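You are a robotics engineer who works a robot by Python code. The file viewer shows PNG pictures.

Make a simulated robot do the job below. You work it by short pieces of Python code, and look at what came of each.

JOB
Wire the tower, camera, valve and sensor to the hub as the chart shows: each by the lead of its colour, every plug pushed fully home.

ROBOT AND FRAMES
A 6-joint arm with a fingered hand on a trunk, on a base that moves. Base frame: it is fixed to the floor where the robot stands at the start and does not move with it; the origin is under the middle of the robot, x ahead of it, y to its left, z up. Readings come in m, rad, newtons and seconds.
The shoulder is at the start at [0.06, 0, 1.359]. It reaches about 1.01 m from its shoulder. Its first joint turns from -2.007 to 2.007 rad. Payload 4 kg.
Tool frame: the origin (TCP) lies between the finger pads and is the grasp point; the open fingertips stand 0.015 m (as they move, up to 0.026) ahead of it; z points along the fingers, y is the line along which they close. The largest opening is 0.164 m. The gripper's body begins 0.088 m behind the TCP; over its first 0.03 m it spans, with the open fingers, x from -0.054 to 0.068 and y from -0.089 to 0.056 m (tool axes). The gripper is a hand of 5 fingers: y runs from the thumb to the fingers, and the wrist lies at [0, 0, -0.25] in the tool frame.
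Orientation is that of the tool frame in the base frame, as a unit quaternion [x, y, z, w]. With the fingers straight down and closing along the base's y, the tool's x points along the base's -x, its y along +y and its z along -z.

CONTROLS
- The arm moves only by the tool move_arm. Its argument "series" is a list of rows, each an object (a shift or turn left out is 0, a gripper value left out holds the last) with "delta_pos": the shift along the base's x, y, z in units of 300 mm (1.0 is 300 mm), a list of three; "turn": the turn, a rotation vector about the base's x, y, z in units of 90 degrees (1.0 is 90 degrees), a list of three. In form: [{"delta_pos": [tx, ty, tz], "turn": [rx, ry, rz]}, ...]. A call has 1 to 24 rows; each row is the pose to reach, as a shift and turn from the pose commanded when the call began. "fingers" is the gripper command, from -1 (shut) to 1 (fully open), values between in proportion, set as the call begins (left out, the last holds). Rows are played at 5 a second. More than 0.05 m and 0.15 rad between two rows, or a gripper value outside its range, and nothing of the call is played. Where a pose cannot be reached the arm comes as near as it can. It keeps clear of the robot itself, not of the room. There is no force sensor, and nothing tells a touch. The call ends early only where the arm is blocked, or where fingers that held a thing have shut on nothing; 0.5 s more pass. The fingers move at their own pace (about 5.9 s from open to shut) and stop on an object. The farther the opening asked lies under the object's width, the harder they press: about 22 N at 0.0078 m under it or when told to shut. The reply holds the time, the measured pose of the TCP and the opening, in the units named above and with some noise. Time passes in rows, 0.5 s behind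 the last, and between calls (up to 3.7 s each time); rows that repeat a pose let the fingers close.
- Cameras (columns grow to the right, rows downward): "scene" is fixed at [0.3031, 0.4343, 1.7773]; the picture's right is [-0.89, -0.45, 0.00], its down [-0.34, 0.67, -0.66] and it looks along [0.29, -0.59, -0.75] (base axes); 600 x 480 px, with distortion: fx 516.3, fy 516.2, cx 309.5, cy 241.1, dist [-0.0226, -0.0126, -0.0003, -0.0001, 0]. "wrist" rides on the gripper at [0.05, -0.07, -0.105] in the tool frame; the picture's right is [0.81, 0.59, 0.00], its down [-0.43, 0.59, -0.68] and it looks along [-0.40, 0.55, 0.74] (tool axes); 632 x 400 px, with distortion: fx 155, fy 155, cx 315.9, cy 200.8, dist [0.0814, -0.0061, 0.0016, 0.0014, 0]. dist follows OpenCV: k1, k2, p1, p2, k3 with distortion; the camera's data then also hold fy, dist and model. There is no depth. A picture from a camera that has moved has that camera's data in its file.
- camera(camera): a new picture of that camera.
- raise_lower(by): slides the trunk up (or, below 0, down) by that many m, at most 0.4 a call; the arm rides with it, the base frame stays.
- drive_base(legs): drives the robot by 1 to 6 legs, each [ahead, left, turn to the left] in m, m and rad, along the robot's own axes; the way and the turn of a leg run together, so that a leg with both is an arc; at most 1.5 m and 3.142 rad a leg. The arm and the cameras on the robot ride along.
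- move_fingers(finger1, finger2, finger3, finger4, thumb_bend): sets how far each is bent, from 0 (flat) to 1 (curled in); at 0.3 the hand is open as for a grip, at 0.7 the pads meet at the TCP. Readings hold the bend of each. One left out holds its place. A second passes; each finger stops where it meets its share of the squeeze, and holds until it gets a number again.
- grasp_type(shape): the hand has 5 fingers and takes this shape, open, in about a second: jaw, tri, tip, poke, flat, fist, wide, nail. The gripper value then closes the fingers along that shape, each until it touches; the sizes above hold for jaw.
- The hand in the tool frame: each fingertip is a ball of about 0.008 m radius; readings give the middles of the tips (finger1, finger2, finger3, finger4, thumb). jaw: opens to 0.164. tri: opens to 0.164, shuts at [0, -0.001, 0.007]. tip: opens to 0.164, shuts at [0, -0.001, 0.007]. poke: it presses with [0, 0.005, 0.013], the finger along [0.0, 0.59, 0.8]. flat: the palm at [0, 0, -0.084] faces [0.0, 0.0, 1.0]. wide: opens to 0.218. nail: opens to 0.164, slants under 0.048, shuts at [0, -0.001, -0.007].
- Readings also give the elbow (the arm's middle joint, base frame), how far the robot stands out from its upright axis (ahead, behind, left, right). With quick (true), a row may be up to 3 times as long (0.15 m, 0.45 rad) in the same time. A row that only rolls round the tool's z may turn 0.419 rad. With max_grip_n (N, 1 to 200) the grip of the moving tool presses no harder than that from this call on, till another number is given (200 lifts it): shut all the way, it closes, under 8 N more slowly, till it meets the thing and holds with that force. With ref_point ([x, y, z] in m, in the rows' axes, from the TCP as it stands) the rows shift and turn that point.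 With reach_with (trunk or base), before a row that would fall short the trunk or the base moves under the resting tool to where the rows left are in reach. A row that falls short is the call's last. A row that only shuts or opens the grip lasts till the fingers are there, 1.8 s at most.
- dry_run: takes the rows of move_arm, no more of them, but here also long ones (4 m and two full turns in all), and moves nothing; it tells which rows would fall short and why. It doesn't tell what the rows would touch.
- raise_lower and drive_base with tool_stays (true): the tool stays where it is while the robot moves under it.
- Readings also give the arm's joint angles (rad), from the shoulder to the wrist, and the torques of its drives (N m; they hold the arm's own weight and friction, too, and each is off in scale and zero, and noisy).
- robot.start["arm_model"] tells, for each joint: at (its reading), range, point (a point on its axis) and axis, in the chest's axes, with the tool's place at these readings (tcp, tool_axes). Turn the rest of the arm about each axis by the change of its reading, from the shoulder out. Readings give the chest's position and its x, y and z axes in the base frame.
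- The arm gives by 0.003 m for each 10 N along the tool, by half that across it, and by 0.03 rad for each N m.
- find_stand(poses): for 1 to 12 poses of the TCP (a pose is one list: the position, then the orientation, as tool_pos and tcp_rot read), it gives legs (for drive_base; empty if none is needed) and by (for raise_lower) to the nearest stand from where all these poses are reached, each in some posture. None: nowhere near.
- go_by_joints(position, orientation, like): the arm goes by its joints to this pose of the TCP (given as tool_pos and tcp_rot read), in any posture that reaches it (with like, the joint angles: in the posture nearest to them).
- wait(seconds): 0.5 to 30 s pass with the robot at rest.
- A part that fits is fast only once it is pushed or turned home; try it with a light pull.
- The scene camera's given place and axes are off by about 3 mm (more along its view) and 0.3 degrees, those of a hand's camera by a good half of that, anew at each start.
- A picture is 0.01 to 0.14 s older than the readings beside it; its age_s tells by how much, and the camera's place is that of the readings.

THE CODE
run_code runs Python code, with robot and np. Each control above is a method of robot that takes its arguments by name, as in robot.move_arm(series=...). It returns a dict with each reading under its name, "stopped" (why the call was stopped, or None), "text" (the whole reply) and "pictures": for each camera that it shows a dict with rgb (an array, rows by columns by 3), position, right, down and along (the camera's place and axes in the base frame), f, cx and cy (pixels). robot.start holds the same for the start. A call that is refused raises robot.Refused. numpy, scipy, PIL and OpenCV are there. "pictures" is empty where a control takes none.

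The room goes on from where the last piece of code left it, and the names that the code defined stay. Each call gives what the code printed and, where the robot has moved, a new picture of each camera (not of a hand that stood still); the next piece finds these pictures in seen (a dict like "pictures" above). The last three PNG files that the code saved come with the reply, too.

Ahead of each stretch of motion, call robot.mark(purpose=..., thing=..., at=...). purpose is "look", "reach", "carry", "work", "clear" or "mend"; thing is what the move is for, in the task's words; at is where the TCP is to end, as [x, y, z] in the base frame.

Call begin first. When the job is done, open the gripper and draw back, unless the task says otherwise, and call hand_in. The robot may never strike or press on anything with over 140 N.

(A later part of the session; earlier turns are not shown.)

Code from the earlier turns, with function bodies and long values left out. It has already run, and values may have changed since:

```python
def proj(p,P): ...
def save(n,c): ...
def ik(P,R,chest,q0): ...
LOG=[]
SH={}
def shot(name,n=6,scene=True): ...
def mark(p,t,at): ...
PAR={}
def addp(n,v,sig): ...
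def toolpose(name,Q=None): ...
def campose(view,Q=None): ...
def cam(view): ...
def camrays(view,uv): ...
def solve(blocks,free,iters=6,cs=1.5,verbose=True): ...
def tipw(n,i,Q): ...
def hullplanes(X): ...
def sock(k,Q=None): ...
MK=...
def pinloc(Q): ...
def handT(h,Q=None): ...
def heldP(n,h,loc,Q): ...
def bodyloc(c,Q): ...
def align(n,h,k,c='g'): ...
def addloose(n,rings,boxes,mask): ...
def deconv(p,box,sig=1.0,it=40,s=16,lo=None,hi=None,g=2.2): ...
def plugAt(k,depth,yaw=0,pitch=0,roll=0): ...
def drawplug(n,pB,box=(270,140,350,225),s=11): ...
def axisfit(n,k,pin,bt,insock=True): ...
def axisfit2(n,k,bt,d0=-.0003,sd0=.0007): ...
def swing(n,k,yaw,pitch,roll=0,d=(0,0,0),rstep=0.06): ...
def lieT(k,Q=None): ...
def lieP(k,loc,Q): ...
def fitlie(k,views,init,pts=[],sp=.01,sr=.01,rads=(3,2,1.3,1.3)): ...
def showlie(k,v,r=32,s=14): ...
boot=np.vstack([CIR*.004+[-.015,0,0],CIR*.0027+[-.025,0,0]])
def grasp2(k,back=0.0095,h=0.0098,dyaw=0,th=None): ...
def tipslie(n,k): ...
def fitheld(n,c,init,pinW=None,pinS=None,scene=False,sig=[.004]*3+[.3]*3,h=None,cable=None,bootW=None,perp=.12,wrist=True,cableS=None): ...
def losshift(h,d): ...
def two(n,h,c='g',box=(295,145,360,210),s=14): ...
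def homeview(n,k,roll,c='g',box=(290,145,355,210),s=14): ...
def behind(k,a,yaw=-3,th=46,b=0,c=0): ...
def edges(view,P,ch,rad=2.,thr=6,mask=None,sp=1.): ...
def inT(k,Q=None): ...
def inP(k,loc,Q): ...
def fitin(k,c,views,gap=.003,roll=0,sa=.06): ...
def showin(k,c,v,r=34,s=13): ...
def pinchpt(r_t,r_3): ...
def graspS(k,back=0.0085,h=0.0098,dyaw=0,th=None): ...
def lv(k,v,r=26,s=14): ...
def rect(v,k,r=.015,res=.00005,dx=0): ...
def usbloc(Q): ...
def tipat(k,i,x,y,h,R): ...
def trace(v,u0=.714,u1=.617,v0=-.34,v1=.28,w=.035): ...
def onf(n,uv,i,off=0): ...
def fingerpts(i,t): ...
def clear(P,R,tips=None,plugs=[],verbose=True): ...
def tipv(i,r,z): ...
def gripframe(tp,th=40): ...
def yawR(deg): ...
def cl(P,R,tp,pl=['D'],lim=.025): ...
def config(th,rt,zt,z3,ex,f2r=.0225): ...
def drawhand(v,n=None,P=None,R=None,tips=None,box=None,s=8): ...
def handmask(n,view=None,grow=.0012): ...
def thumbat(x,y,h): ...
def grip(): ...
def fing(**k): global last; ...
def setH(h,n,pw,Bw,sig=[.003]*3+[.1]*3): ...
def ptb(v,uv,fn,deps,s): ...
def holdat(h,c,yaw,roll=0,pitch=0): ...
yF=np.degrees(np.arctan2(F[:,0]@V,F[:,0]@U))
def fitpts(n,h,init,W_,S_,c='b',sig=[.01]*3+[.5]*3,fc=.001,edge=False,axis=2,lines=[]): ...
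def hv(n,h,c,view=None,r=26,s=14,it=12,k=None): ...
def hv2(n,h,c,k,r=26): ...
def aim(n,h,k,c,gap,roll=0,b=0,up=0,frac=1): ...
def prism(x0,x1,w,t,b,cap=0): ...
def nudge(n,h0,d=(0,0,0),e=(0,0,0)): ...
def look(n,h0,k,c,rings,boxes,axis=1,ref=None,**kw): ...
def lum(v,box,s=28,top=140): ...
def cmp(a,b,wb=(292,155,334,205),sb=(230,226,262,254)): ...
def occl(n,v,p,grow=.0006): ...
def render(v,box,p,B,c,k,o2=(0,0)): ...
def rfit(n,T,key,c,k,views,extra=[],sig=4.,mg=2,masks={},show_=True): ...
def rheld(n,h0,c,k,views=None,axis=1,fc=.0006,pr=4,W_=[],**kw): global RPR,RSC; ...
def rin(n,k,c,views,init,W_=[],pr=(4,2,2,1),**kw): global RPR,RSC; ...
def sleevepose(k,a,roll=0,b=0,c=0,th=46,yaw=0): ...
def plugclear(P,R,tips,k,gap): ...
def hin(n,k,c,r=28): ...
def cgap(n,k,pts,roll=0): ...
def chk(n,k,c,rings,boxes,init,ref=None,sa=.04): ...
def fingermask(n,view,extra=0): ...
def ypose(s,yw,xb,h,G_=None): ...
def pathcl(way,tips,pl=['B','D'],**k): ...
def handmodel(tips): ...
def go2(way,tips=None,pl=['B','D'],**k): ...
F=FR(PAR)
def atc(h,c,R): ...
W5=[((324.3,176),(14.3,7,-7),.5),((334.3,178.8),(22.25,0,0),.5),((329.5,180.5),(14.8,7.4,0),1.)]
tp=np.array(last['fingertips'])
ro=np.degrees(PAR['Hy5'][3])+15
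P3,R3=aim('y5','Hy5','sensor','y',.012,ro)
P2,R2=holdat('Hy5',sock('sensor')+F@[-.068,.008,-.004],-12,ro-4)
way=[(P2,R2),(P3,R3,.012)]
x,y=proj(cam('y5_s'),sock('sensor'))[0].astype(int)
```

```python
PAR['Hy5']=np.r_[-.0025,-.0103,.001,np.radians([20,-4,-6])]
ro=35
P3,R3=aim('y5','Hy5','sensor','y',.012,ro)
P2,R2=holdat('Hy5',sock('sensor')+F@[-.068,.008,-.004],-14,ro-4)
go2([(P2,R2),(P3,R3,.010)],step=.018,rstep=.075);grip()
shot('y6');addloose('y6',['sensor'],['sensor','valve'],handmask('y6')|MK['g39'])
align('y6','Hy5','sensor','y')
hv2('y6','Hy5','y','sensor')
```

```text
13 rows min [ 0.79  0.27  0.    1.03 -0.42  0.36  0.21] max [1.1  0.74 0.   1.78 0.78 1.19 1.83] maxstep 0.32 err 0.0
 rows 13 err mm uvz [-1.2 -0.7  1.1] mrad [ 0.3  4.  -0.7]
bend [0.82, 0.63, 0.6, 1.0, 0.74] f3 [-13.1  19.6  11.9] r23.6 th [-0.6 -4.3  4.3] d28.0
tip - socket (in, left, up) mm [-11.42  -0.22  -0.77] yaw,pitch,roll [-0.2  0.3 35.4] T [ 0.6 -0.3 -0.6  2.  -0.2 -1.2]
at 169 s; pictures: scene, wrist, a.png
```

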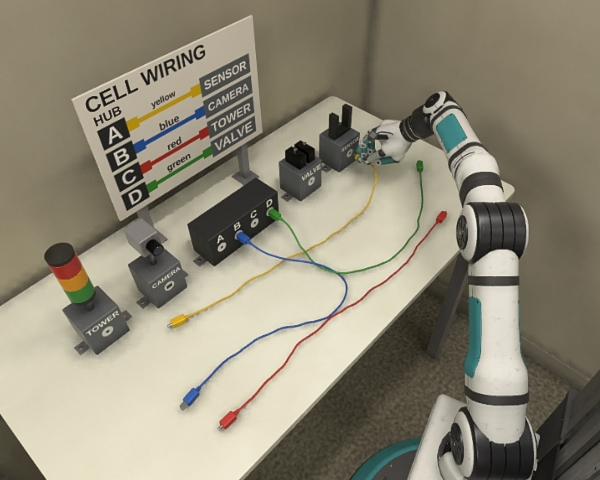

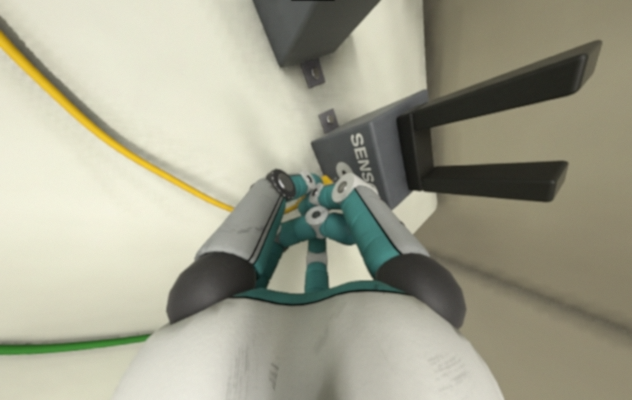

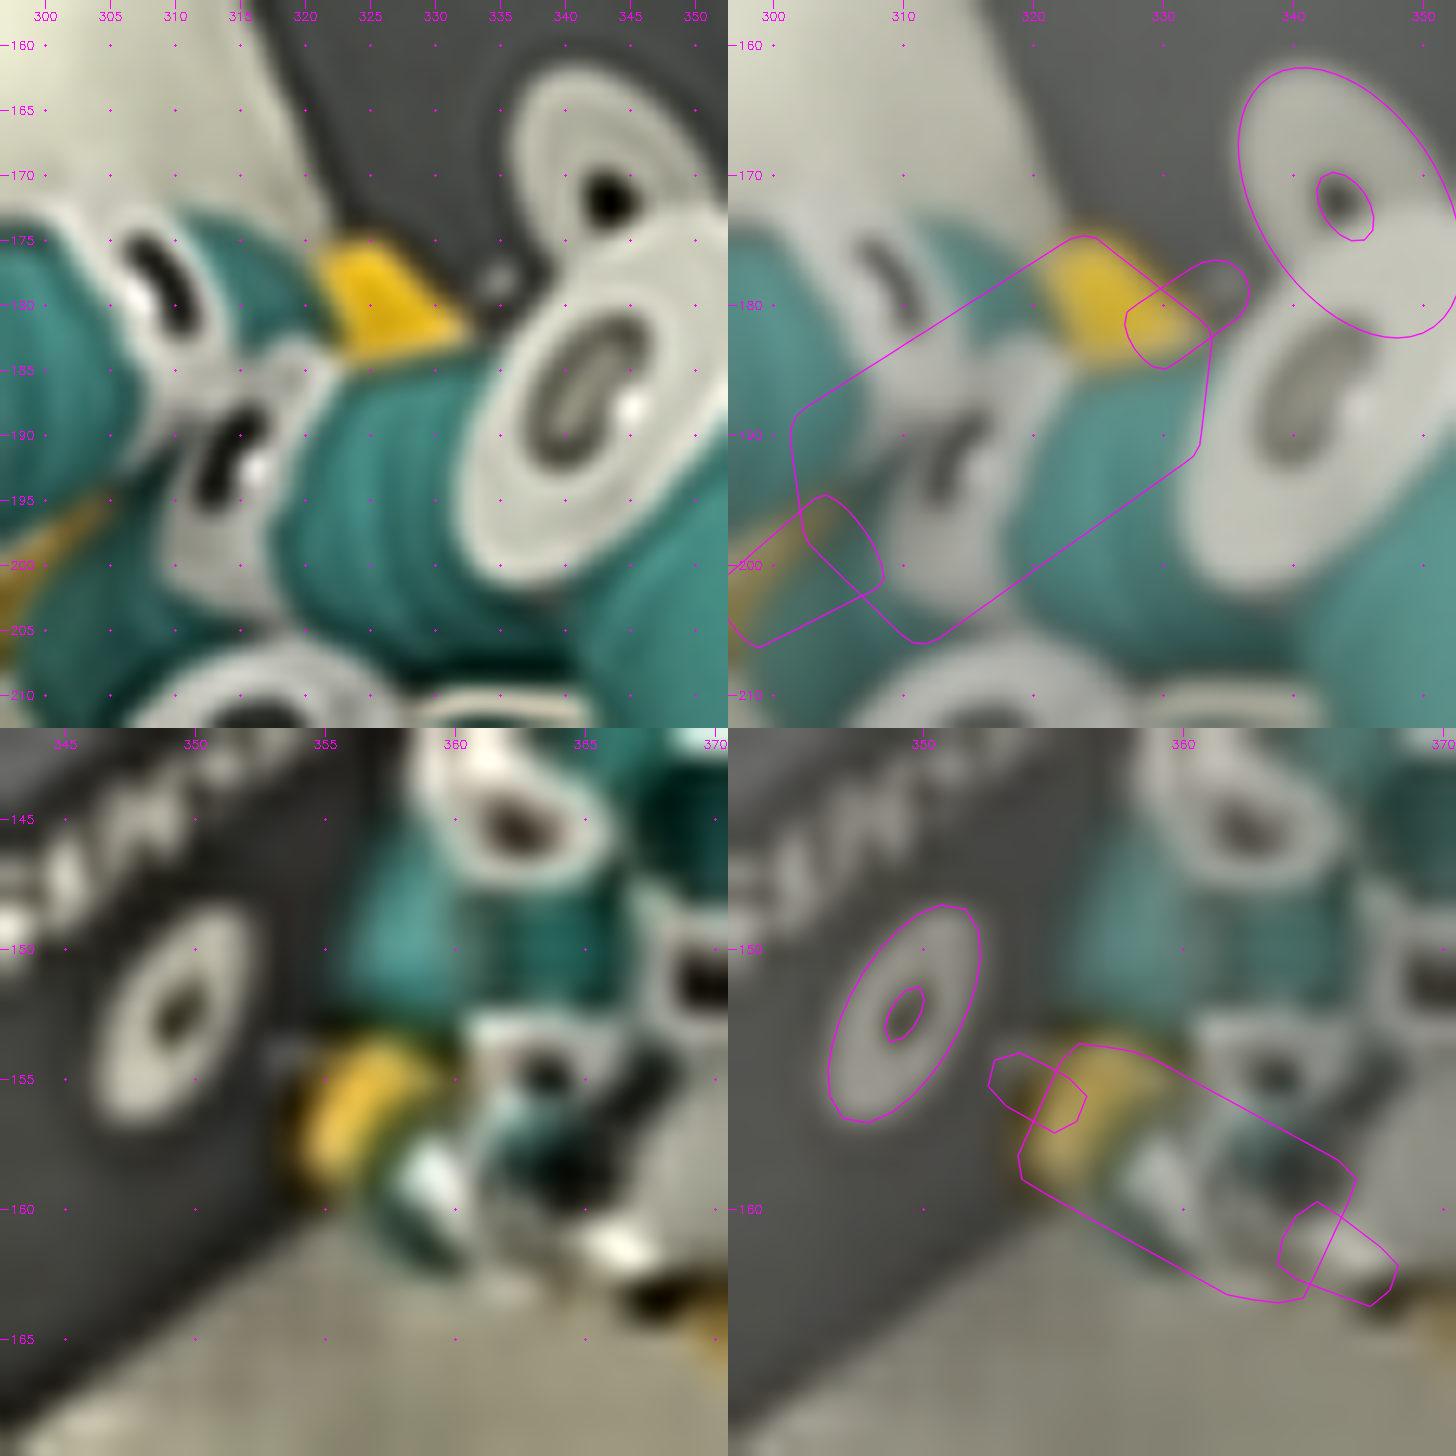

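```python
save('/tmp/c.png',np.hstack([deconv(SH['y6'],(275,160,355,220),s=12,it=15,hi=200),deconv(SH['y6_s'],(344,143,384,183),s=18,it=2)]))
W6=[((324.3,176),(14.3,7,-7),.6),((334.0,178.8),(22.25,0,0),.6),((332.5,181.7),(14.3,7,7),1.)]
rheld('y6','Hy5','y','sensor',views=['y6_s'],axis=1,pr=3,W_=W6)
hv2('y6','Hy6','y','sensor')
```

```text
rms [0.94] step [-2.4  0.9  2.3 -1.9 -2.2  2.5 -0.2  0.3]
rms [0.97] step [-0.  -0.   0.  -0.1 -0.  -0.  -0.2  0.3]
Hy6 [-4.9 -9.5  3.3] [15.4 -9.2 -0.3] sd [0.17 0.21 0.23] [2.2 0.8 1. ] [[0.1, 0.1], [-1.5, -1.8], [1.3, 0.6], [0.5, 0.9]] 
 tips in plug f1,f2,f3,th [[-18.5, 6.9, 11.9], [13.3, 0.1, 13.5], [-3.0, -13.9, -0.5], [-3.8, 14.1, 0.9]]
tip - socket (in, left, up) mm [-13.91   1.48   4.56] yaw,pitch,roll [ 3.9 -6.2 31.3] T [ 0.6 -0.3 -0.6  2.  -0.2 -1.2]
at 169 s; pictures: c.png, b.png, a.png
```

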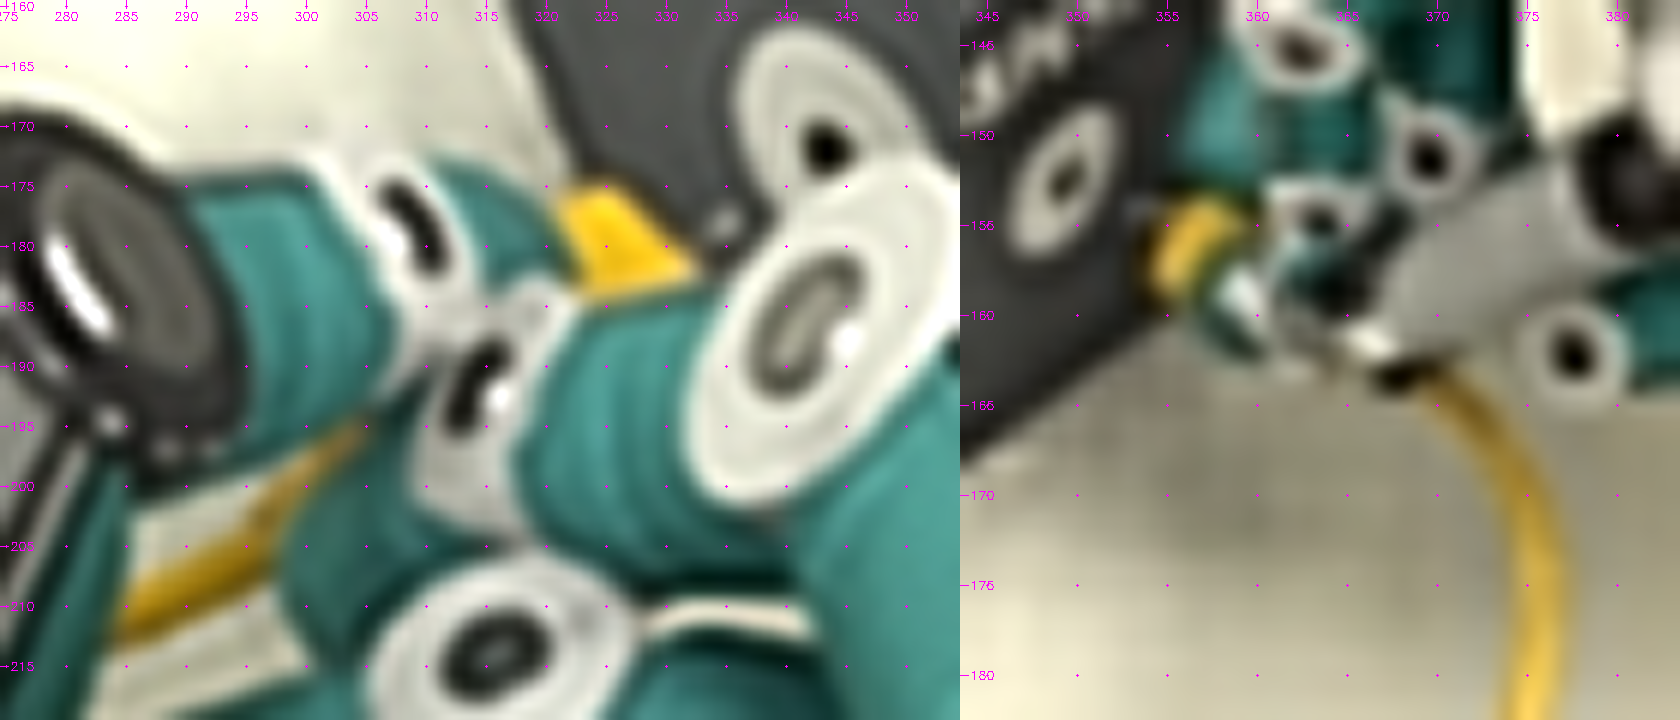

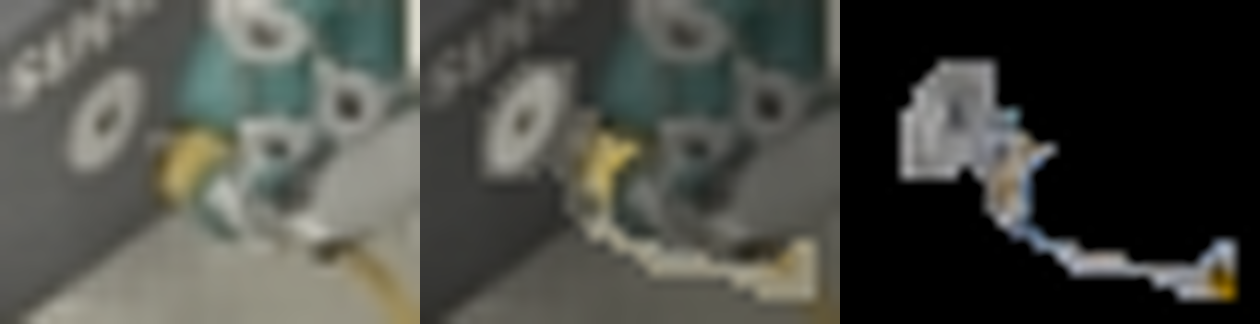

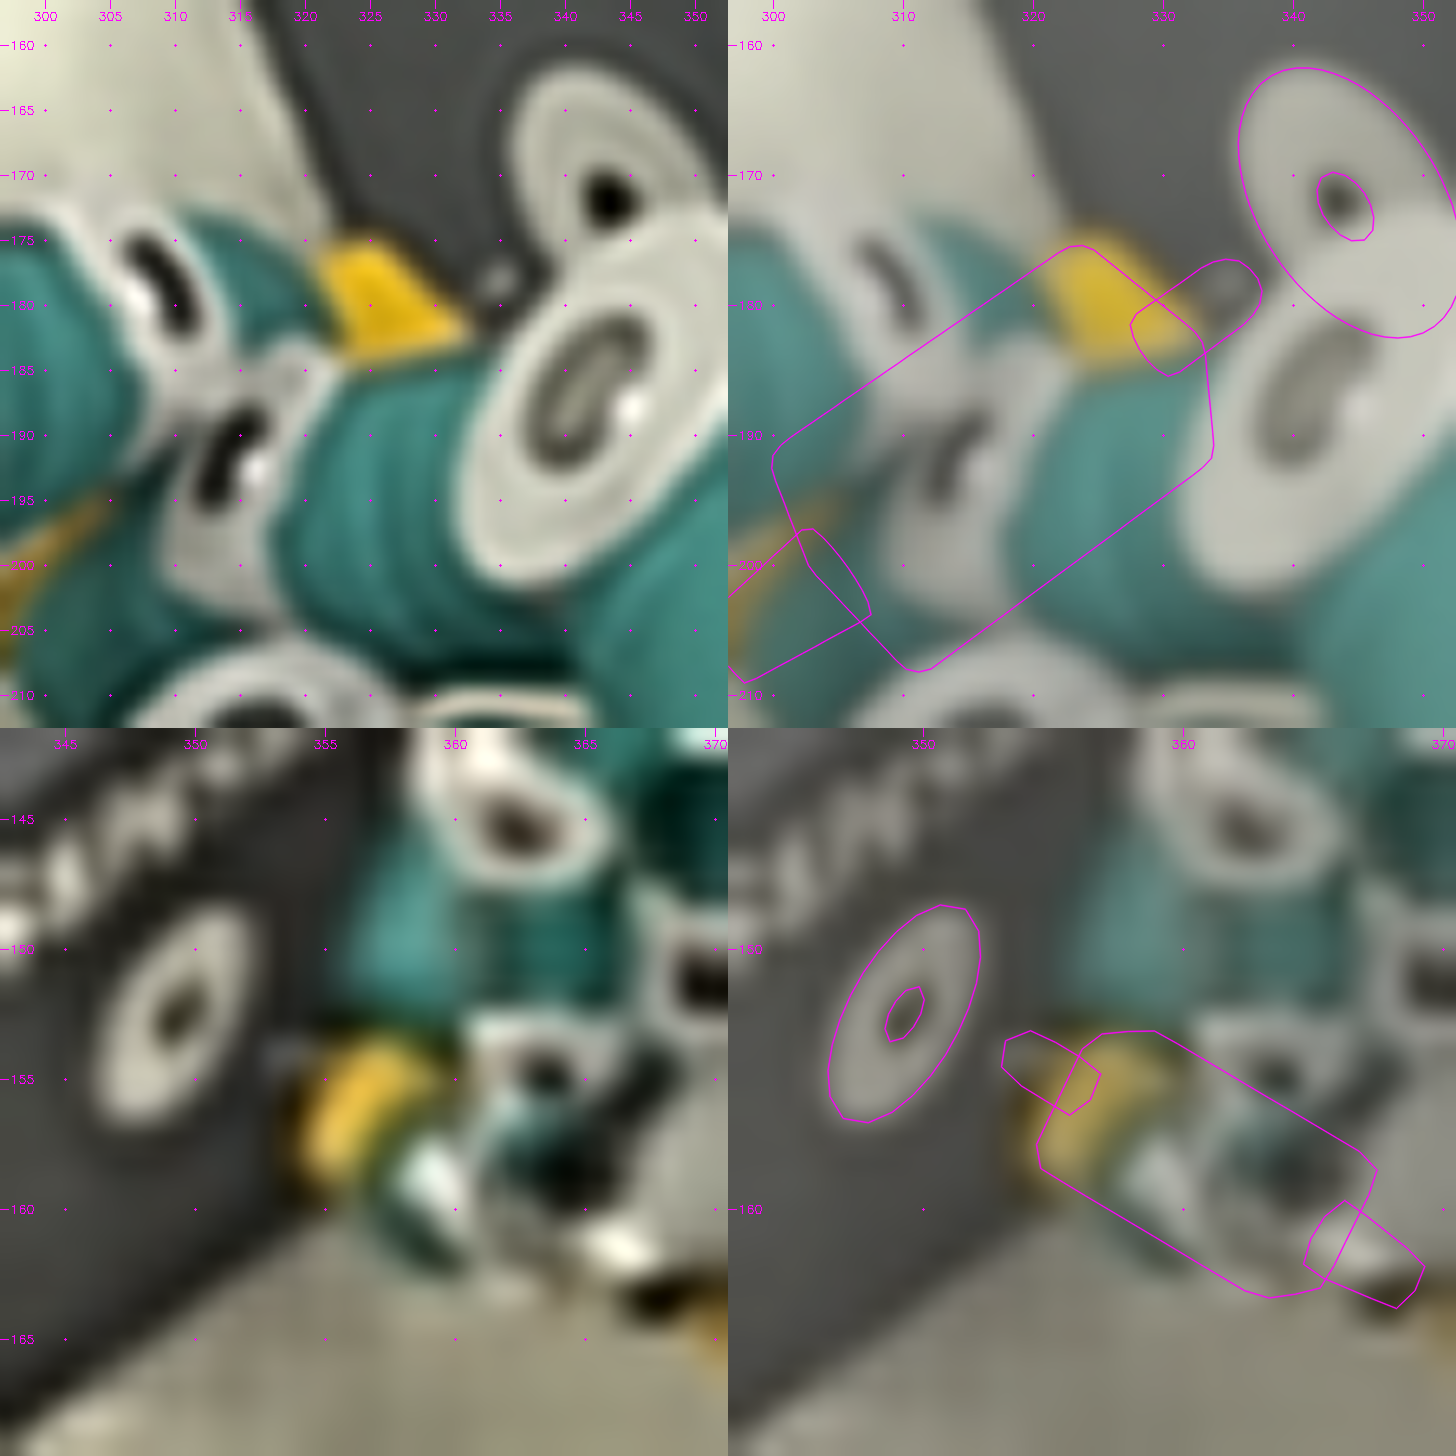

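```python
def edgeb(v,uvs,fn,deps,sig):
    d=camrays(v,np.array(uvs,float));Fv=SH[v]['f']
    def f(Q):
        p,R=campose(v,Q);A,N=hullplanes((fn(Q)-p)@R);return (d@N.T).max(1)*Fv/sig
    return f,deps
def fitman(n,h0,c,k,W_=[],S_=[],E=[],lines=[],axis=1,fc=.0006,perp=.12,sig=[.004]*3+[.25]*3,tips=None):
    h='H'+n;addp(h,np.array(PAR[h0] if isinstance(h0,str) else h0).copy(),sig);tp=np.array(SH[n]['r']['fingertips']) if tips is None else tips
    dl=(tp[4]-tp[2])/np.linalg.norm(tp[4]-tp[2])
    B0=[ptb(v,uv,lambda Q,x=x:heldP(n,h,np.array(x)/1e3,Q),[h],s) for v,L in((n,W_),(n+'_s',S_)) for uv,x,s in L]
    for v,part,uvs,s in E:
        loc={'body':bodyloc(c,PAR),'boot':boot,'pin':pinloc(PAR) if c!='b' else usbloc(PAR)}[part]
        B0.append(edgeb(n+v,uvs,lambda Q,loc=loc:heldP(n,h,loc,Q),[h],s))
    for v,uv,s in lines:
        def fl(Q,v=n+v,d=camrays(n+v,uv)[0],s=s):
            p,R=campose(v,Q);X=(heldP(n,h,np.array([[0,0,0],[-.03,0,0]]),Q)-p)@R;N=np.cross(*X);return np.array([N@d/np.linalg.norm(N)*SH[v]['f']/s])
        B0.append((fl,[h]))
    def fcn(Q):
        a,B=handT(h,Q);return np.array([((tp[2]+tp[4])/2-a)@B[:,axis]/fc,dl@B[:,0]/perp,dl@B[:,3-axis]/perp/1.5])
    B0.append((fcn,[h]))
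    sd=solve(B0,[h],10,cs=3.,verbose=False)[h];a,B=handT(h)
    print(h,(PAR[h][:3]*1e3).round(1),np.degrees(PAR[h][3:]).round(1),'sd',(sd[:3]*1e3).round(1),np.degrees(sd[3:]).round(1),'\n res',[b[0](PAR).round(1).tolist() for b in B0])
    print(' tips in plug f1,f2,f3,th',((tp[[0,1,2,4]]-a)@B*1e3).round(1).tolist())
    if k: return align(n,h,k,c)
for v in('y6','y6_s'):
    d=campose(v)[0]-heldP('y6','Hy5',np.array([.022,0,0]),PAR);print(v,(d/np.linalg.norm(d))@F,np.linalg.norm(d)/SH[v]['f']*1e3)
print([np.round(np.array(r['fingertips'])[[2,4]]*1e3,1).tolist() for r in SH['y6']['reps'] if 'fingertips' in r])
save('/tmp/c.png',np.hstack([lum('y6_s',(344,145,376,170),28),deconv(SH['y6'],(280,188,312,213),s=28,it=25,hi=200)]))
save('/tmp/b.png',np.hstack([deconv(SH[v],(316,168,344,190),s=30,it=25,hi=hi) for v,hi in(('y5',220),('y6',160))]))
```

```text
y6 [-0.52511016  0.31993099  0.78860857] 1.0512237789157945
y6_s [-0.46250039  0.62643452  0.62743381] 2.6733413171521985
[]
at 169 s; pictures: c.png, b.png
```

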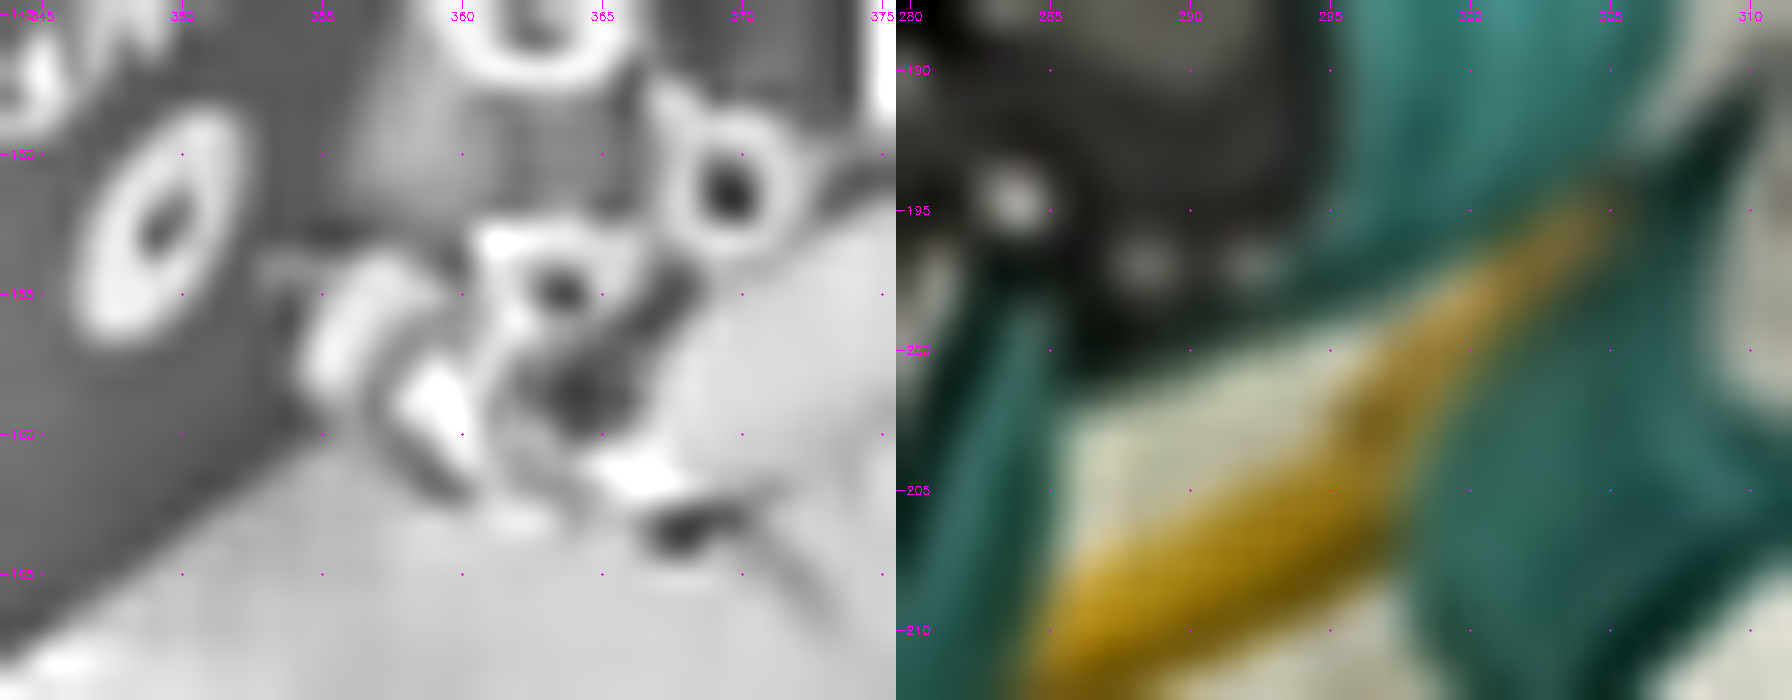

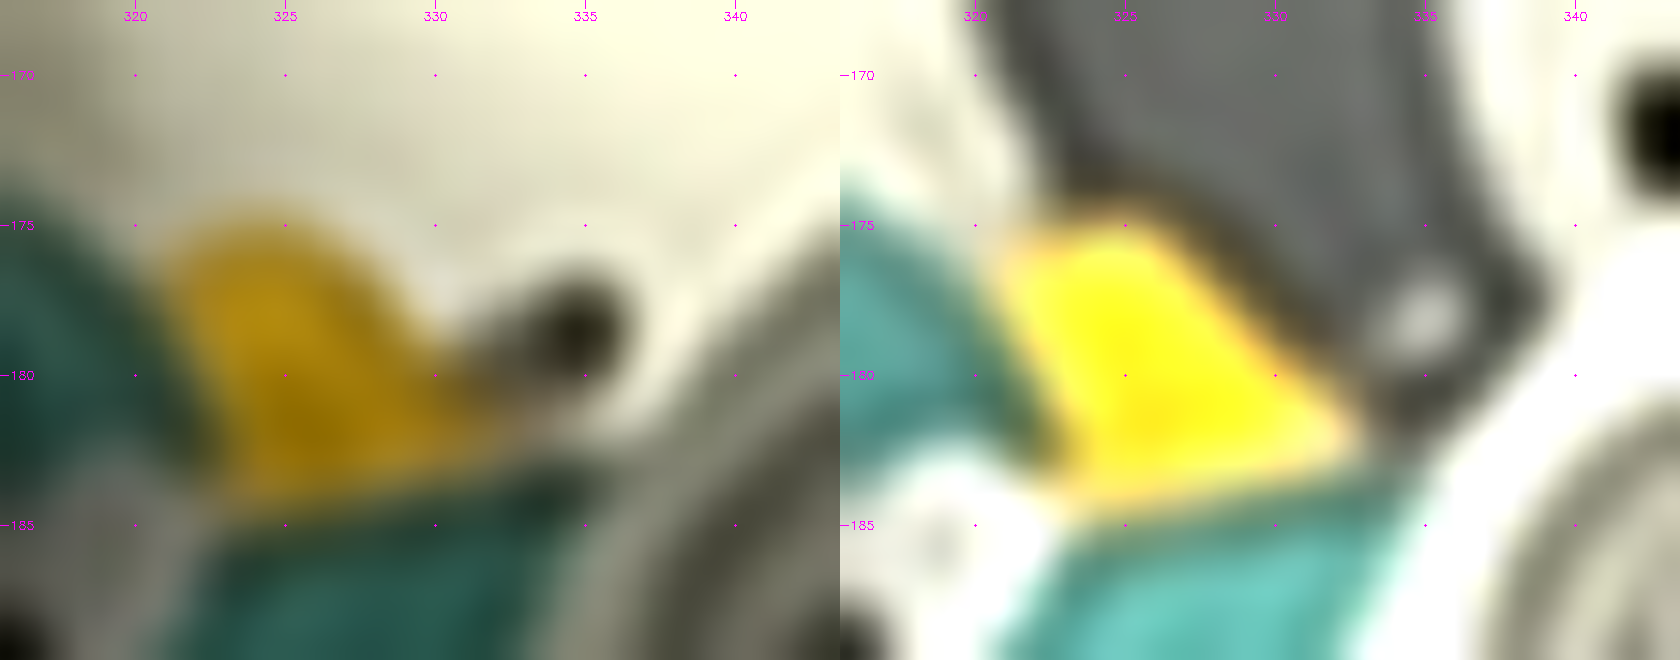

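```python
E6=[('','body',[(321.8,175.7),(324.6,174.8),(327,176.5),(329.5,179),(332.3,181.6)],.35),
    ('','boot',[(297.3,199.6),(294.8,201.8)],.6),
    ('_s','body',[(354.3,157.3),(355.0,155.5),(355.9,154.2),(357.3,153.5),(354.9,159.1)],.2)]
tpm=np.mean([np.array(r['fingertips']) for r in LOG[-3:]],0)
e=fitman('y6','Hy5','y','sensor',[((334.1,178.9),(22.25,0,0),.4)],[((353.8,154.3),(22.25,0,0),.3)],E6,[('',(294,206.4),.6),('_s',(370.7,163.7),.6)],tips=tpm)
hv2('y6','Hy6','y','sensor')
```

```text
Hy6 [-4.  -9.3  2.1] [21.8 -7.3 -3.4] sd [0.4 0.4 0.4] [4.3 1.6 1.4] 
 res [[0.5, 0.2], [-0.2, 0.9], [-0.5, 0.1, 0.7, 0.1, -0.2], [0.4, 0.3], [-0.6, 0.4, -0.6, -0.1, 0.3], [-0.2], [-1.3], [-0.2, -0.6, -0.5]]
 tips in plug f1,f2,f3,th [[-19.7, 6.8, 12.4], [12.9, 2.7, 15.1], [-2.6, -14.2, 2.8], [-4.5, 14.0, 0.1]]
tip - socket (in, left, up) mm [-12.96   0.95   2.34] yaw,pitch,roll [ 1.4 -3.6 37.4] T [ 0.6 -0.3 -0.6  2.  -0.2 -1.2]
at 169 s; pictures: a.png
```

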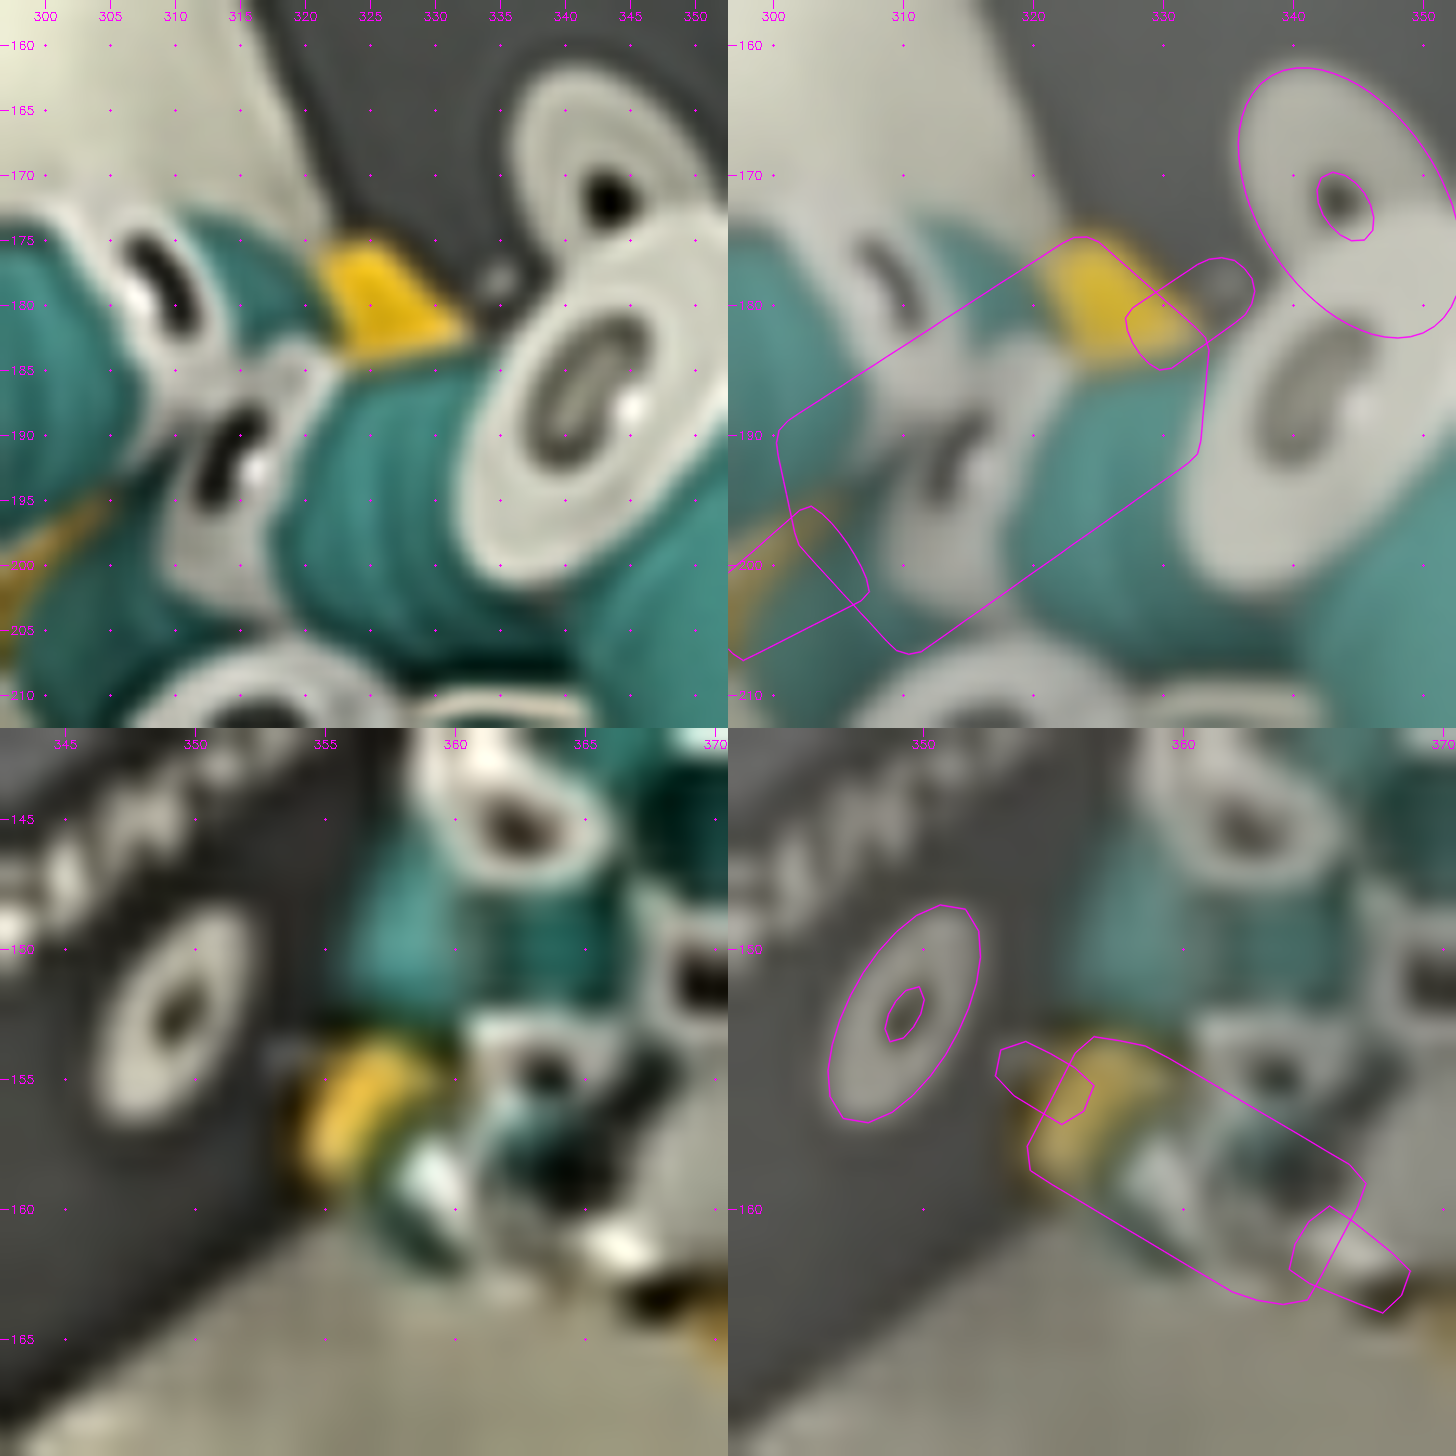

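```python
tp=np.array(last['fingertips'])
P3,R3=aim('y6','Hy6','sensor','y',.0025,50)
print(PAR['ring'],cl(P3,R3,tp),cl(P3+F[:,0]*.0065,R3,tp))
mark('work','push the yellow plug into the sensor',P3+F[:,0]*.012)
go2([(P3,R3)],step=.003,rstep=.05);grip()
shot('y7');addloose('y7',['sensor'],['sensor','valve'],handmask('y7')|MK['g39'])
align('y7','Hy6','sensor','y')
hv2('y7','Hy6','y','sensor')
save('/tmp/b.png',np.hstack([lum('y7_s',(342,142,374,167),28),deconv(SH['y7'],(314,165,346,190),s=28,it=25,hi=220)]))
```

```text
[0.01214813 0.00311888 0.00068753] {'sensor': (3.0, 'f2')} {'sensor': (-3.5, 'f2')}
5 rows min [1.1  0.76 0.   0.72 0.78 1.22 0.24] max [1.11 0.93 0.   0.99 0.82 1.41 0.43] maxstep 0.08 err 0.0007
Traceback (most recent call last):
  File "code142", line 5, in <module>
    go2([(P3,R3)],step=.003,rstep=.05);grip()
    ~~~^^^^^^^^^^^^^^^^^^^^^^^^^^^^^^^
  File "code125", line 4, in go2
    assert qpath(way,**kk)<.0005,'unreachable'
           ^^^^^^^^^^^^^^^^^^^^^
AssertionError: unreachable
at 169 s; pictures: none, as the robot has not moved
```

```python
for ro in(37,):
    Pd,Rd=holdat('Hy6',sock('sensor')+F@[-.025,0,0],yF,ro)
    M=handmodel(tpm)
    for k in('f2','f1'):
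        X=(Pd+M[k][:,:3]@Rd.T-sock('sensor'))@F*1e3
        print(k,np.c_[X,M[k][:,3]*1e3][[0,4,7,9,12,14]].round(1))
    print('tool z',Rd[:,2]@F)
for ro in(25,30,35,40,45):
    for pt in(0,-4):
        Pd,Rd=holdat('Hy6',sock('sensor')+F@[-.018,0,0],yF,ro,pt);q,e=ik(Pd,Rd,np.array(last['chest position']),last['joint angles']);print(ro,pt,q.round(2),round(e,4),cl(Pd-F[:,0]*.007,Rd,tpm))
for ro in(-15,-8,0):
    for a in(-46,-30):
        Pd,Rd=sleevepose('sensor',a,ro);q,e=ik(Pd,Rd,np.array(last['chest position']),last['joint angles']);print('sl',ro,a,q.round(2),round(e,4))
for n in('g29','g30','g31','g32','g33','b15','b16','b17','b18'):
    T,R=toolpose(n);print(n,cl(T,R,SH[n]['r']['fingertips'],[]),((tipw(n,1,PAR)-sock('D' if n[0]=='g' else 'B'))@F*1e3).round(1))
```

```text
f2 [[-54.7 -47.6  97.1  13. ]
 [-19.2 -38.2  58.8  11.5]
 [-14.6 -30.2  45.2  10.8]
 [-10.  -22.1  31.6  10. ]
 [-11.  -14.5  22.7   9. ]
 [-12.   -6.8  13.8   8. ]]
f1 [[-57.9   4.4 111.7  13. ]
 [-33.2  12.6  65.5  11.5]
 [-33.7   9.8  49.3  10.8]
 [-34.3   7.   33.   10. ]
 [-39.5   2.4  23.5   9. ]
 [-44.6  -2.2  14.    8. ]]
tool z [ 0.59644486  0.25081762 -0.76245921]
25 0 [1.01 0.69 0.   1.06 0.57 1.02 0.28] 0.0 {'sensor': (0.6, 'f2')}
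25 -4 [1.03 0.65 0.   1.15 0.67 0.95 0.18] 0.0 {'sensor': (3.2, 'f2')}
30 0 [1.04 0.73 0.   0.99 0.62 1.11 0.3 ] 0.0 {'sensor': (0.6, 'f2')}
30 -4 [1.05 0.7  0.   1.08 0.71 1.04 0.21] 0.0 {'sensor': (3.1, 'f2')}
35 0 [1.05 0.79 0.   0.91 0.67 1.19 0.33] 0.0 {'sensor': (0.6, 'f2')}
35 -4 [1.07 0.75 0.   1.   0.75 1.13 0.24] 0.0 {'sensor': (2.9, 'f2')}
40 0 [1.07 0.84 0.   0.83 0.71 1.28 0.37] 0.0 {'sensor': (0.6, 'f2')}
40 -4 [1.09 0.8  0.   0.93 0.79 1.21 0.28] 0.0 {'sensor': (2.8, 'f2')}
45 0 [1.09 0.91 0.   0.74 0.76 1.36 0.42] 0.0 {'sensor': (0.6, 'f2')}
45 -4 [1.1  0.86 0.   0.84 0.83 1.29 0.33] 0.0 {'sensor': (2.7, 'f2')}
sl -15 -46 [ 1.    0.45  0.    1.52  0.75  0.51 -0.11] 0.0
sl -15 -30 [ 0.98  0.49  0.    1.47  0.71  0.51 -0.06] 0.0
sl -8 -46 [ 1.03  0.49  0.    1.45  0.77  0.63 -0.05] 0.0
sl -8 -30 [ 1.01  0.52  0.    1.4   0.74  0.64 -0.  ] 0.0
sl 0 -46 [1.06 0.54 0.   1.37 0.8  0.77 0.02] 0.0
sl 0 -30 [1.04 0.57 0.   1.32 0.78 0.77 0.06] 0.0
g29 {} [-38.5   0.5  17.8]
g30 {'hub': (19.2, 'f2')} [-26.2  -4.2  18.1]
g31 {'hub': (11.9, 'f2')} [-18.9  -3.1  20.3]
g32 {'hub': (4.7, 'f2')} [-11.7  -3.6  19.2]
g33 {'hub': (4.0, 'f2')} [-11.   -3.   17.9]
b15 {'table': (14.9, 'f3'), 'hub': (9.6, 'f2')} [-16.8 -28.7   3.8]
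b16 {'table': (14.7, 'f3'), 'hub': (5.5, 'f2')} [-12.7 -27.2   3.6]
b17 {'table': (15.0, 'f3'), 'hub': (3.0, 'f2')} [-10.2 -27.3   3.7]
b18 {'table': (7.3, 'f3'), 'hub': (5.5, 'f2')} [-12.7 -25.9   5.8]
at 169 s; pictures: none, as the robot has not moved
```

```python
fing(finger2=.653);print(np.array(last['fingertips'][1])*1e3,np.array(LOG[-2]['fingertips'][1])*1e3)
shot('y7');addloose('y7',['sensor'],['sensor','valve'],handmask('y7')|MK['g39'])
align('y7','Hy6','sensor','y')
hv2('y7','Hy6','y','sensor')
save('/tmp/b.png',np.hstack([lum('y7_s',(344,145,376,170),28),deconv(SH['y7'],(314,165,346,190),s=28,it=25,hi=190)]))
save('/tmp/c.png',deconv(SH['y7'],(280,188,312,216),s=28,it=25,hi=200))
```

```text
t 170.3 None bend [0.82, 0.65, 0.6, 1.0, 0.75] f3 [-13.6  20.2  11.8] r24.4 th [-0.2 -3.   4. ] d27.9
[11.3 12.9  6.8] [12.  17.6  7.1]
tip - socket (in, left, up) mm [-13.04   0.75   2.06] yaw,pitch,roll [ 1.4 -3.7 37.5] T [ 0.3 -0.3 -0.9  2.2 -0.4 -1.1]
at 171 s; pictures: scene, wrist, a.png, b.png, c.png
```

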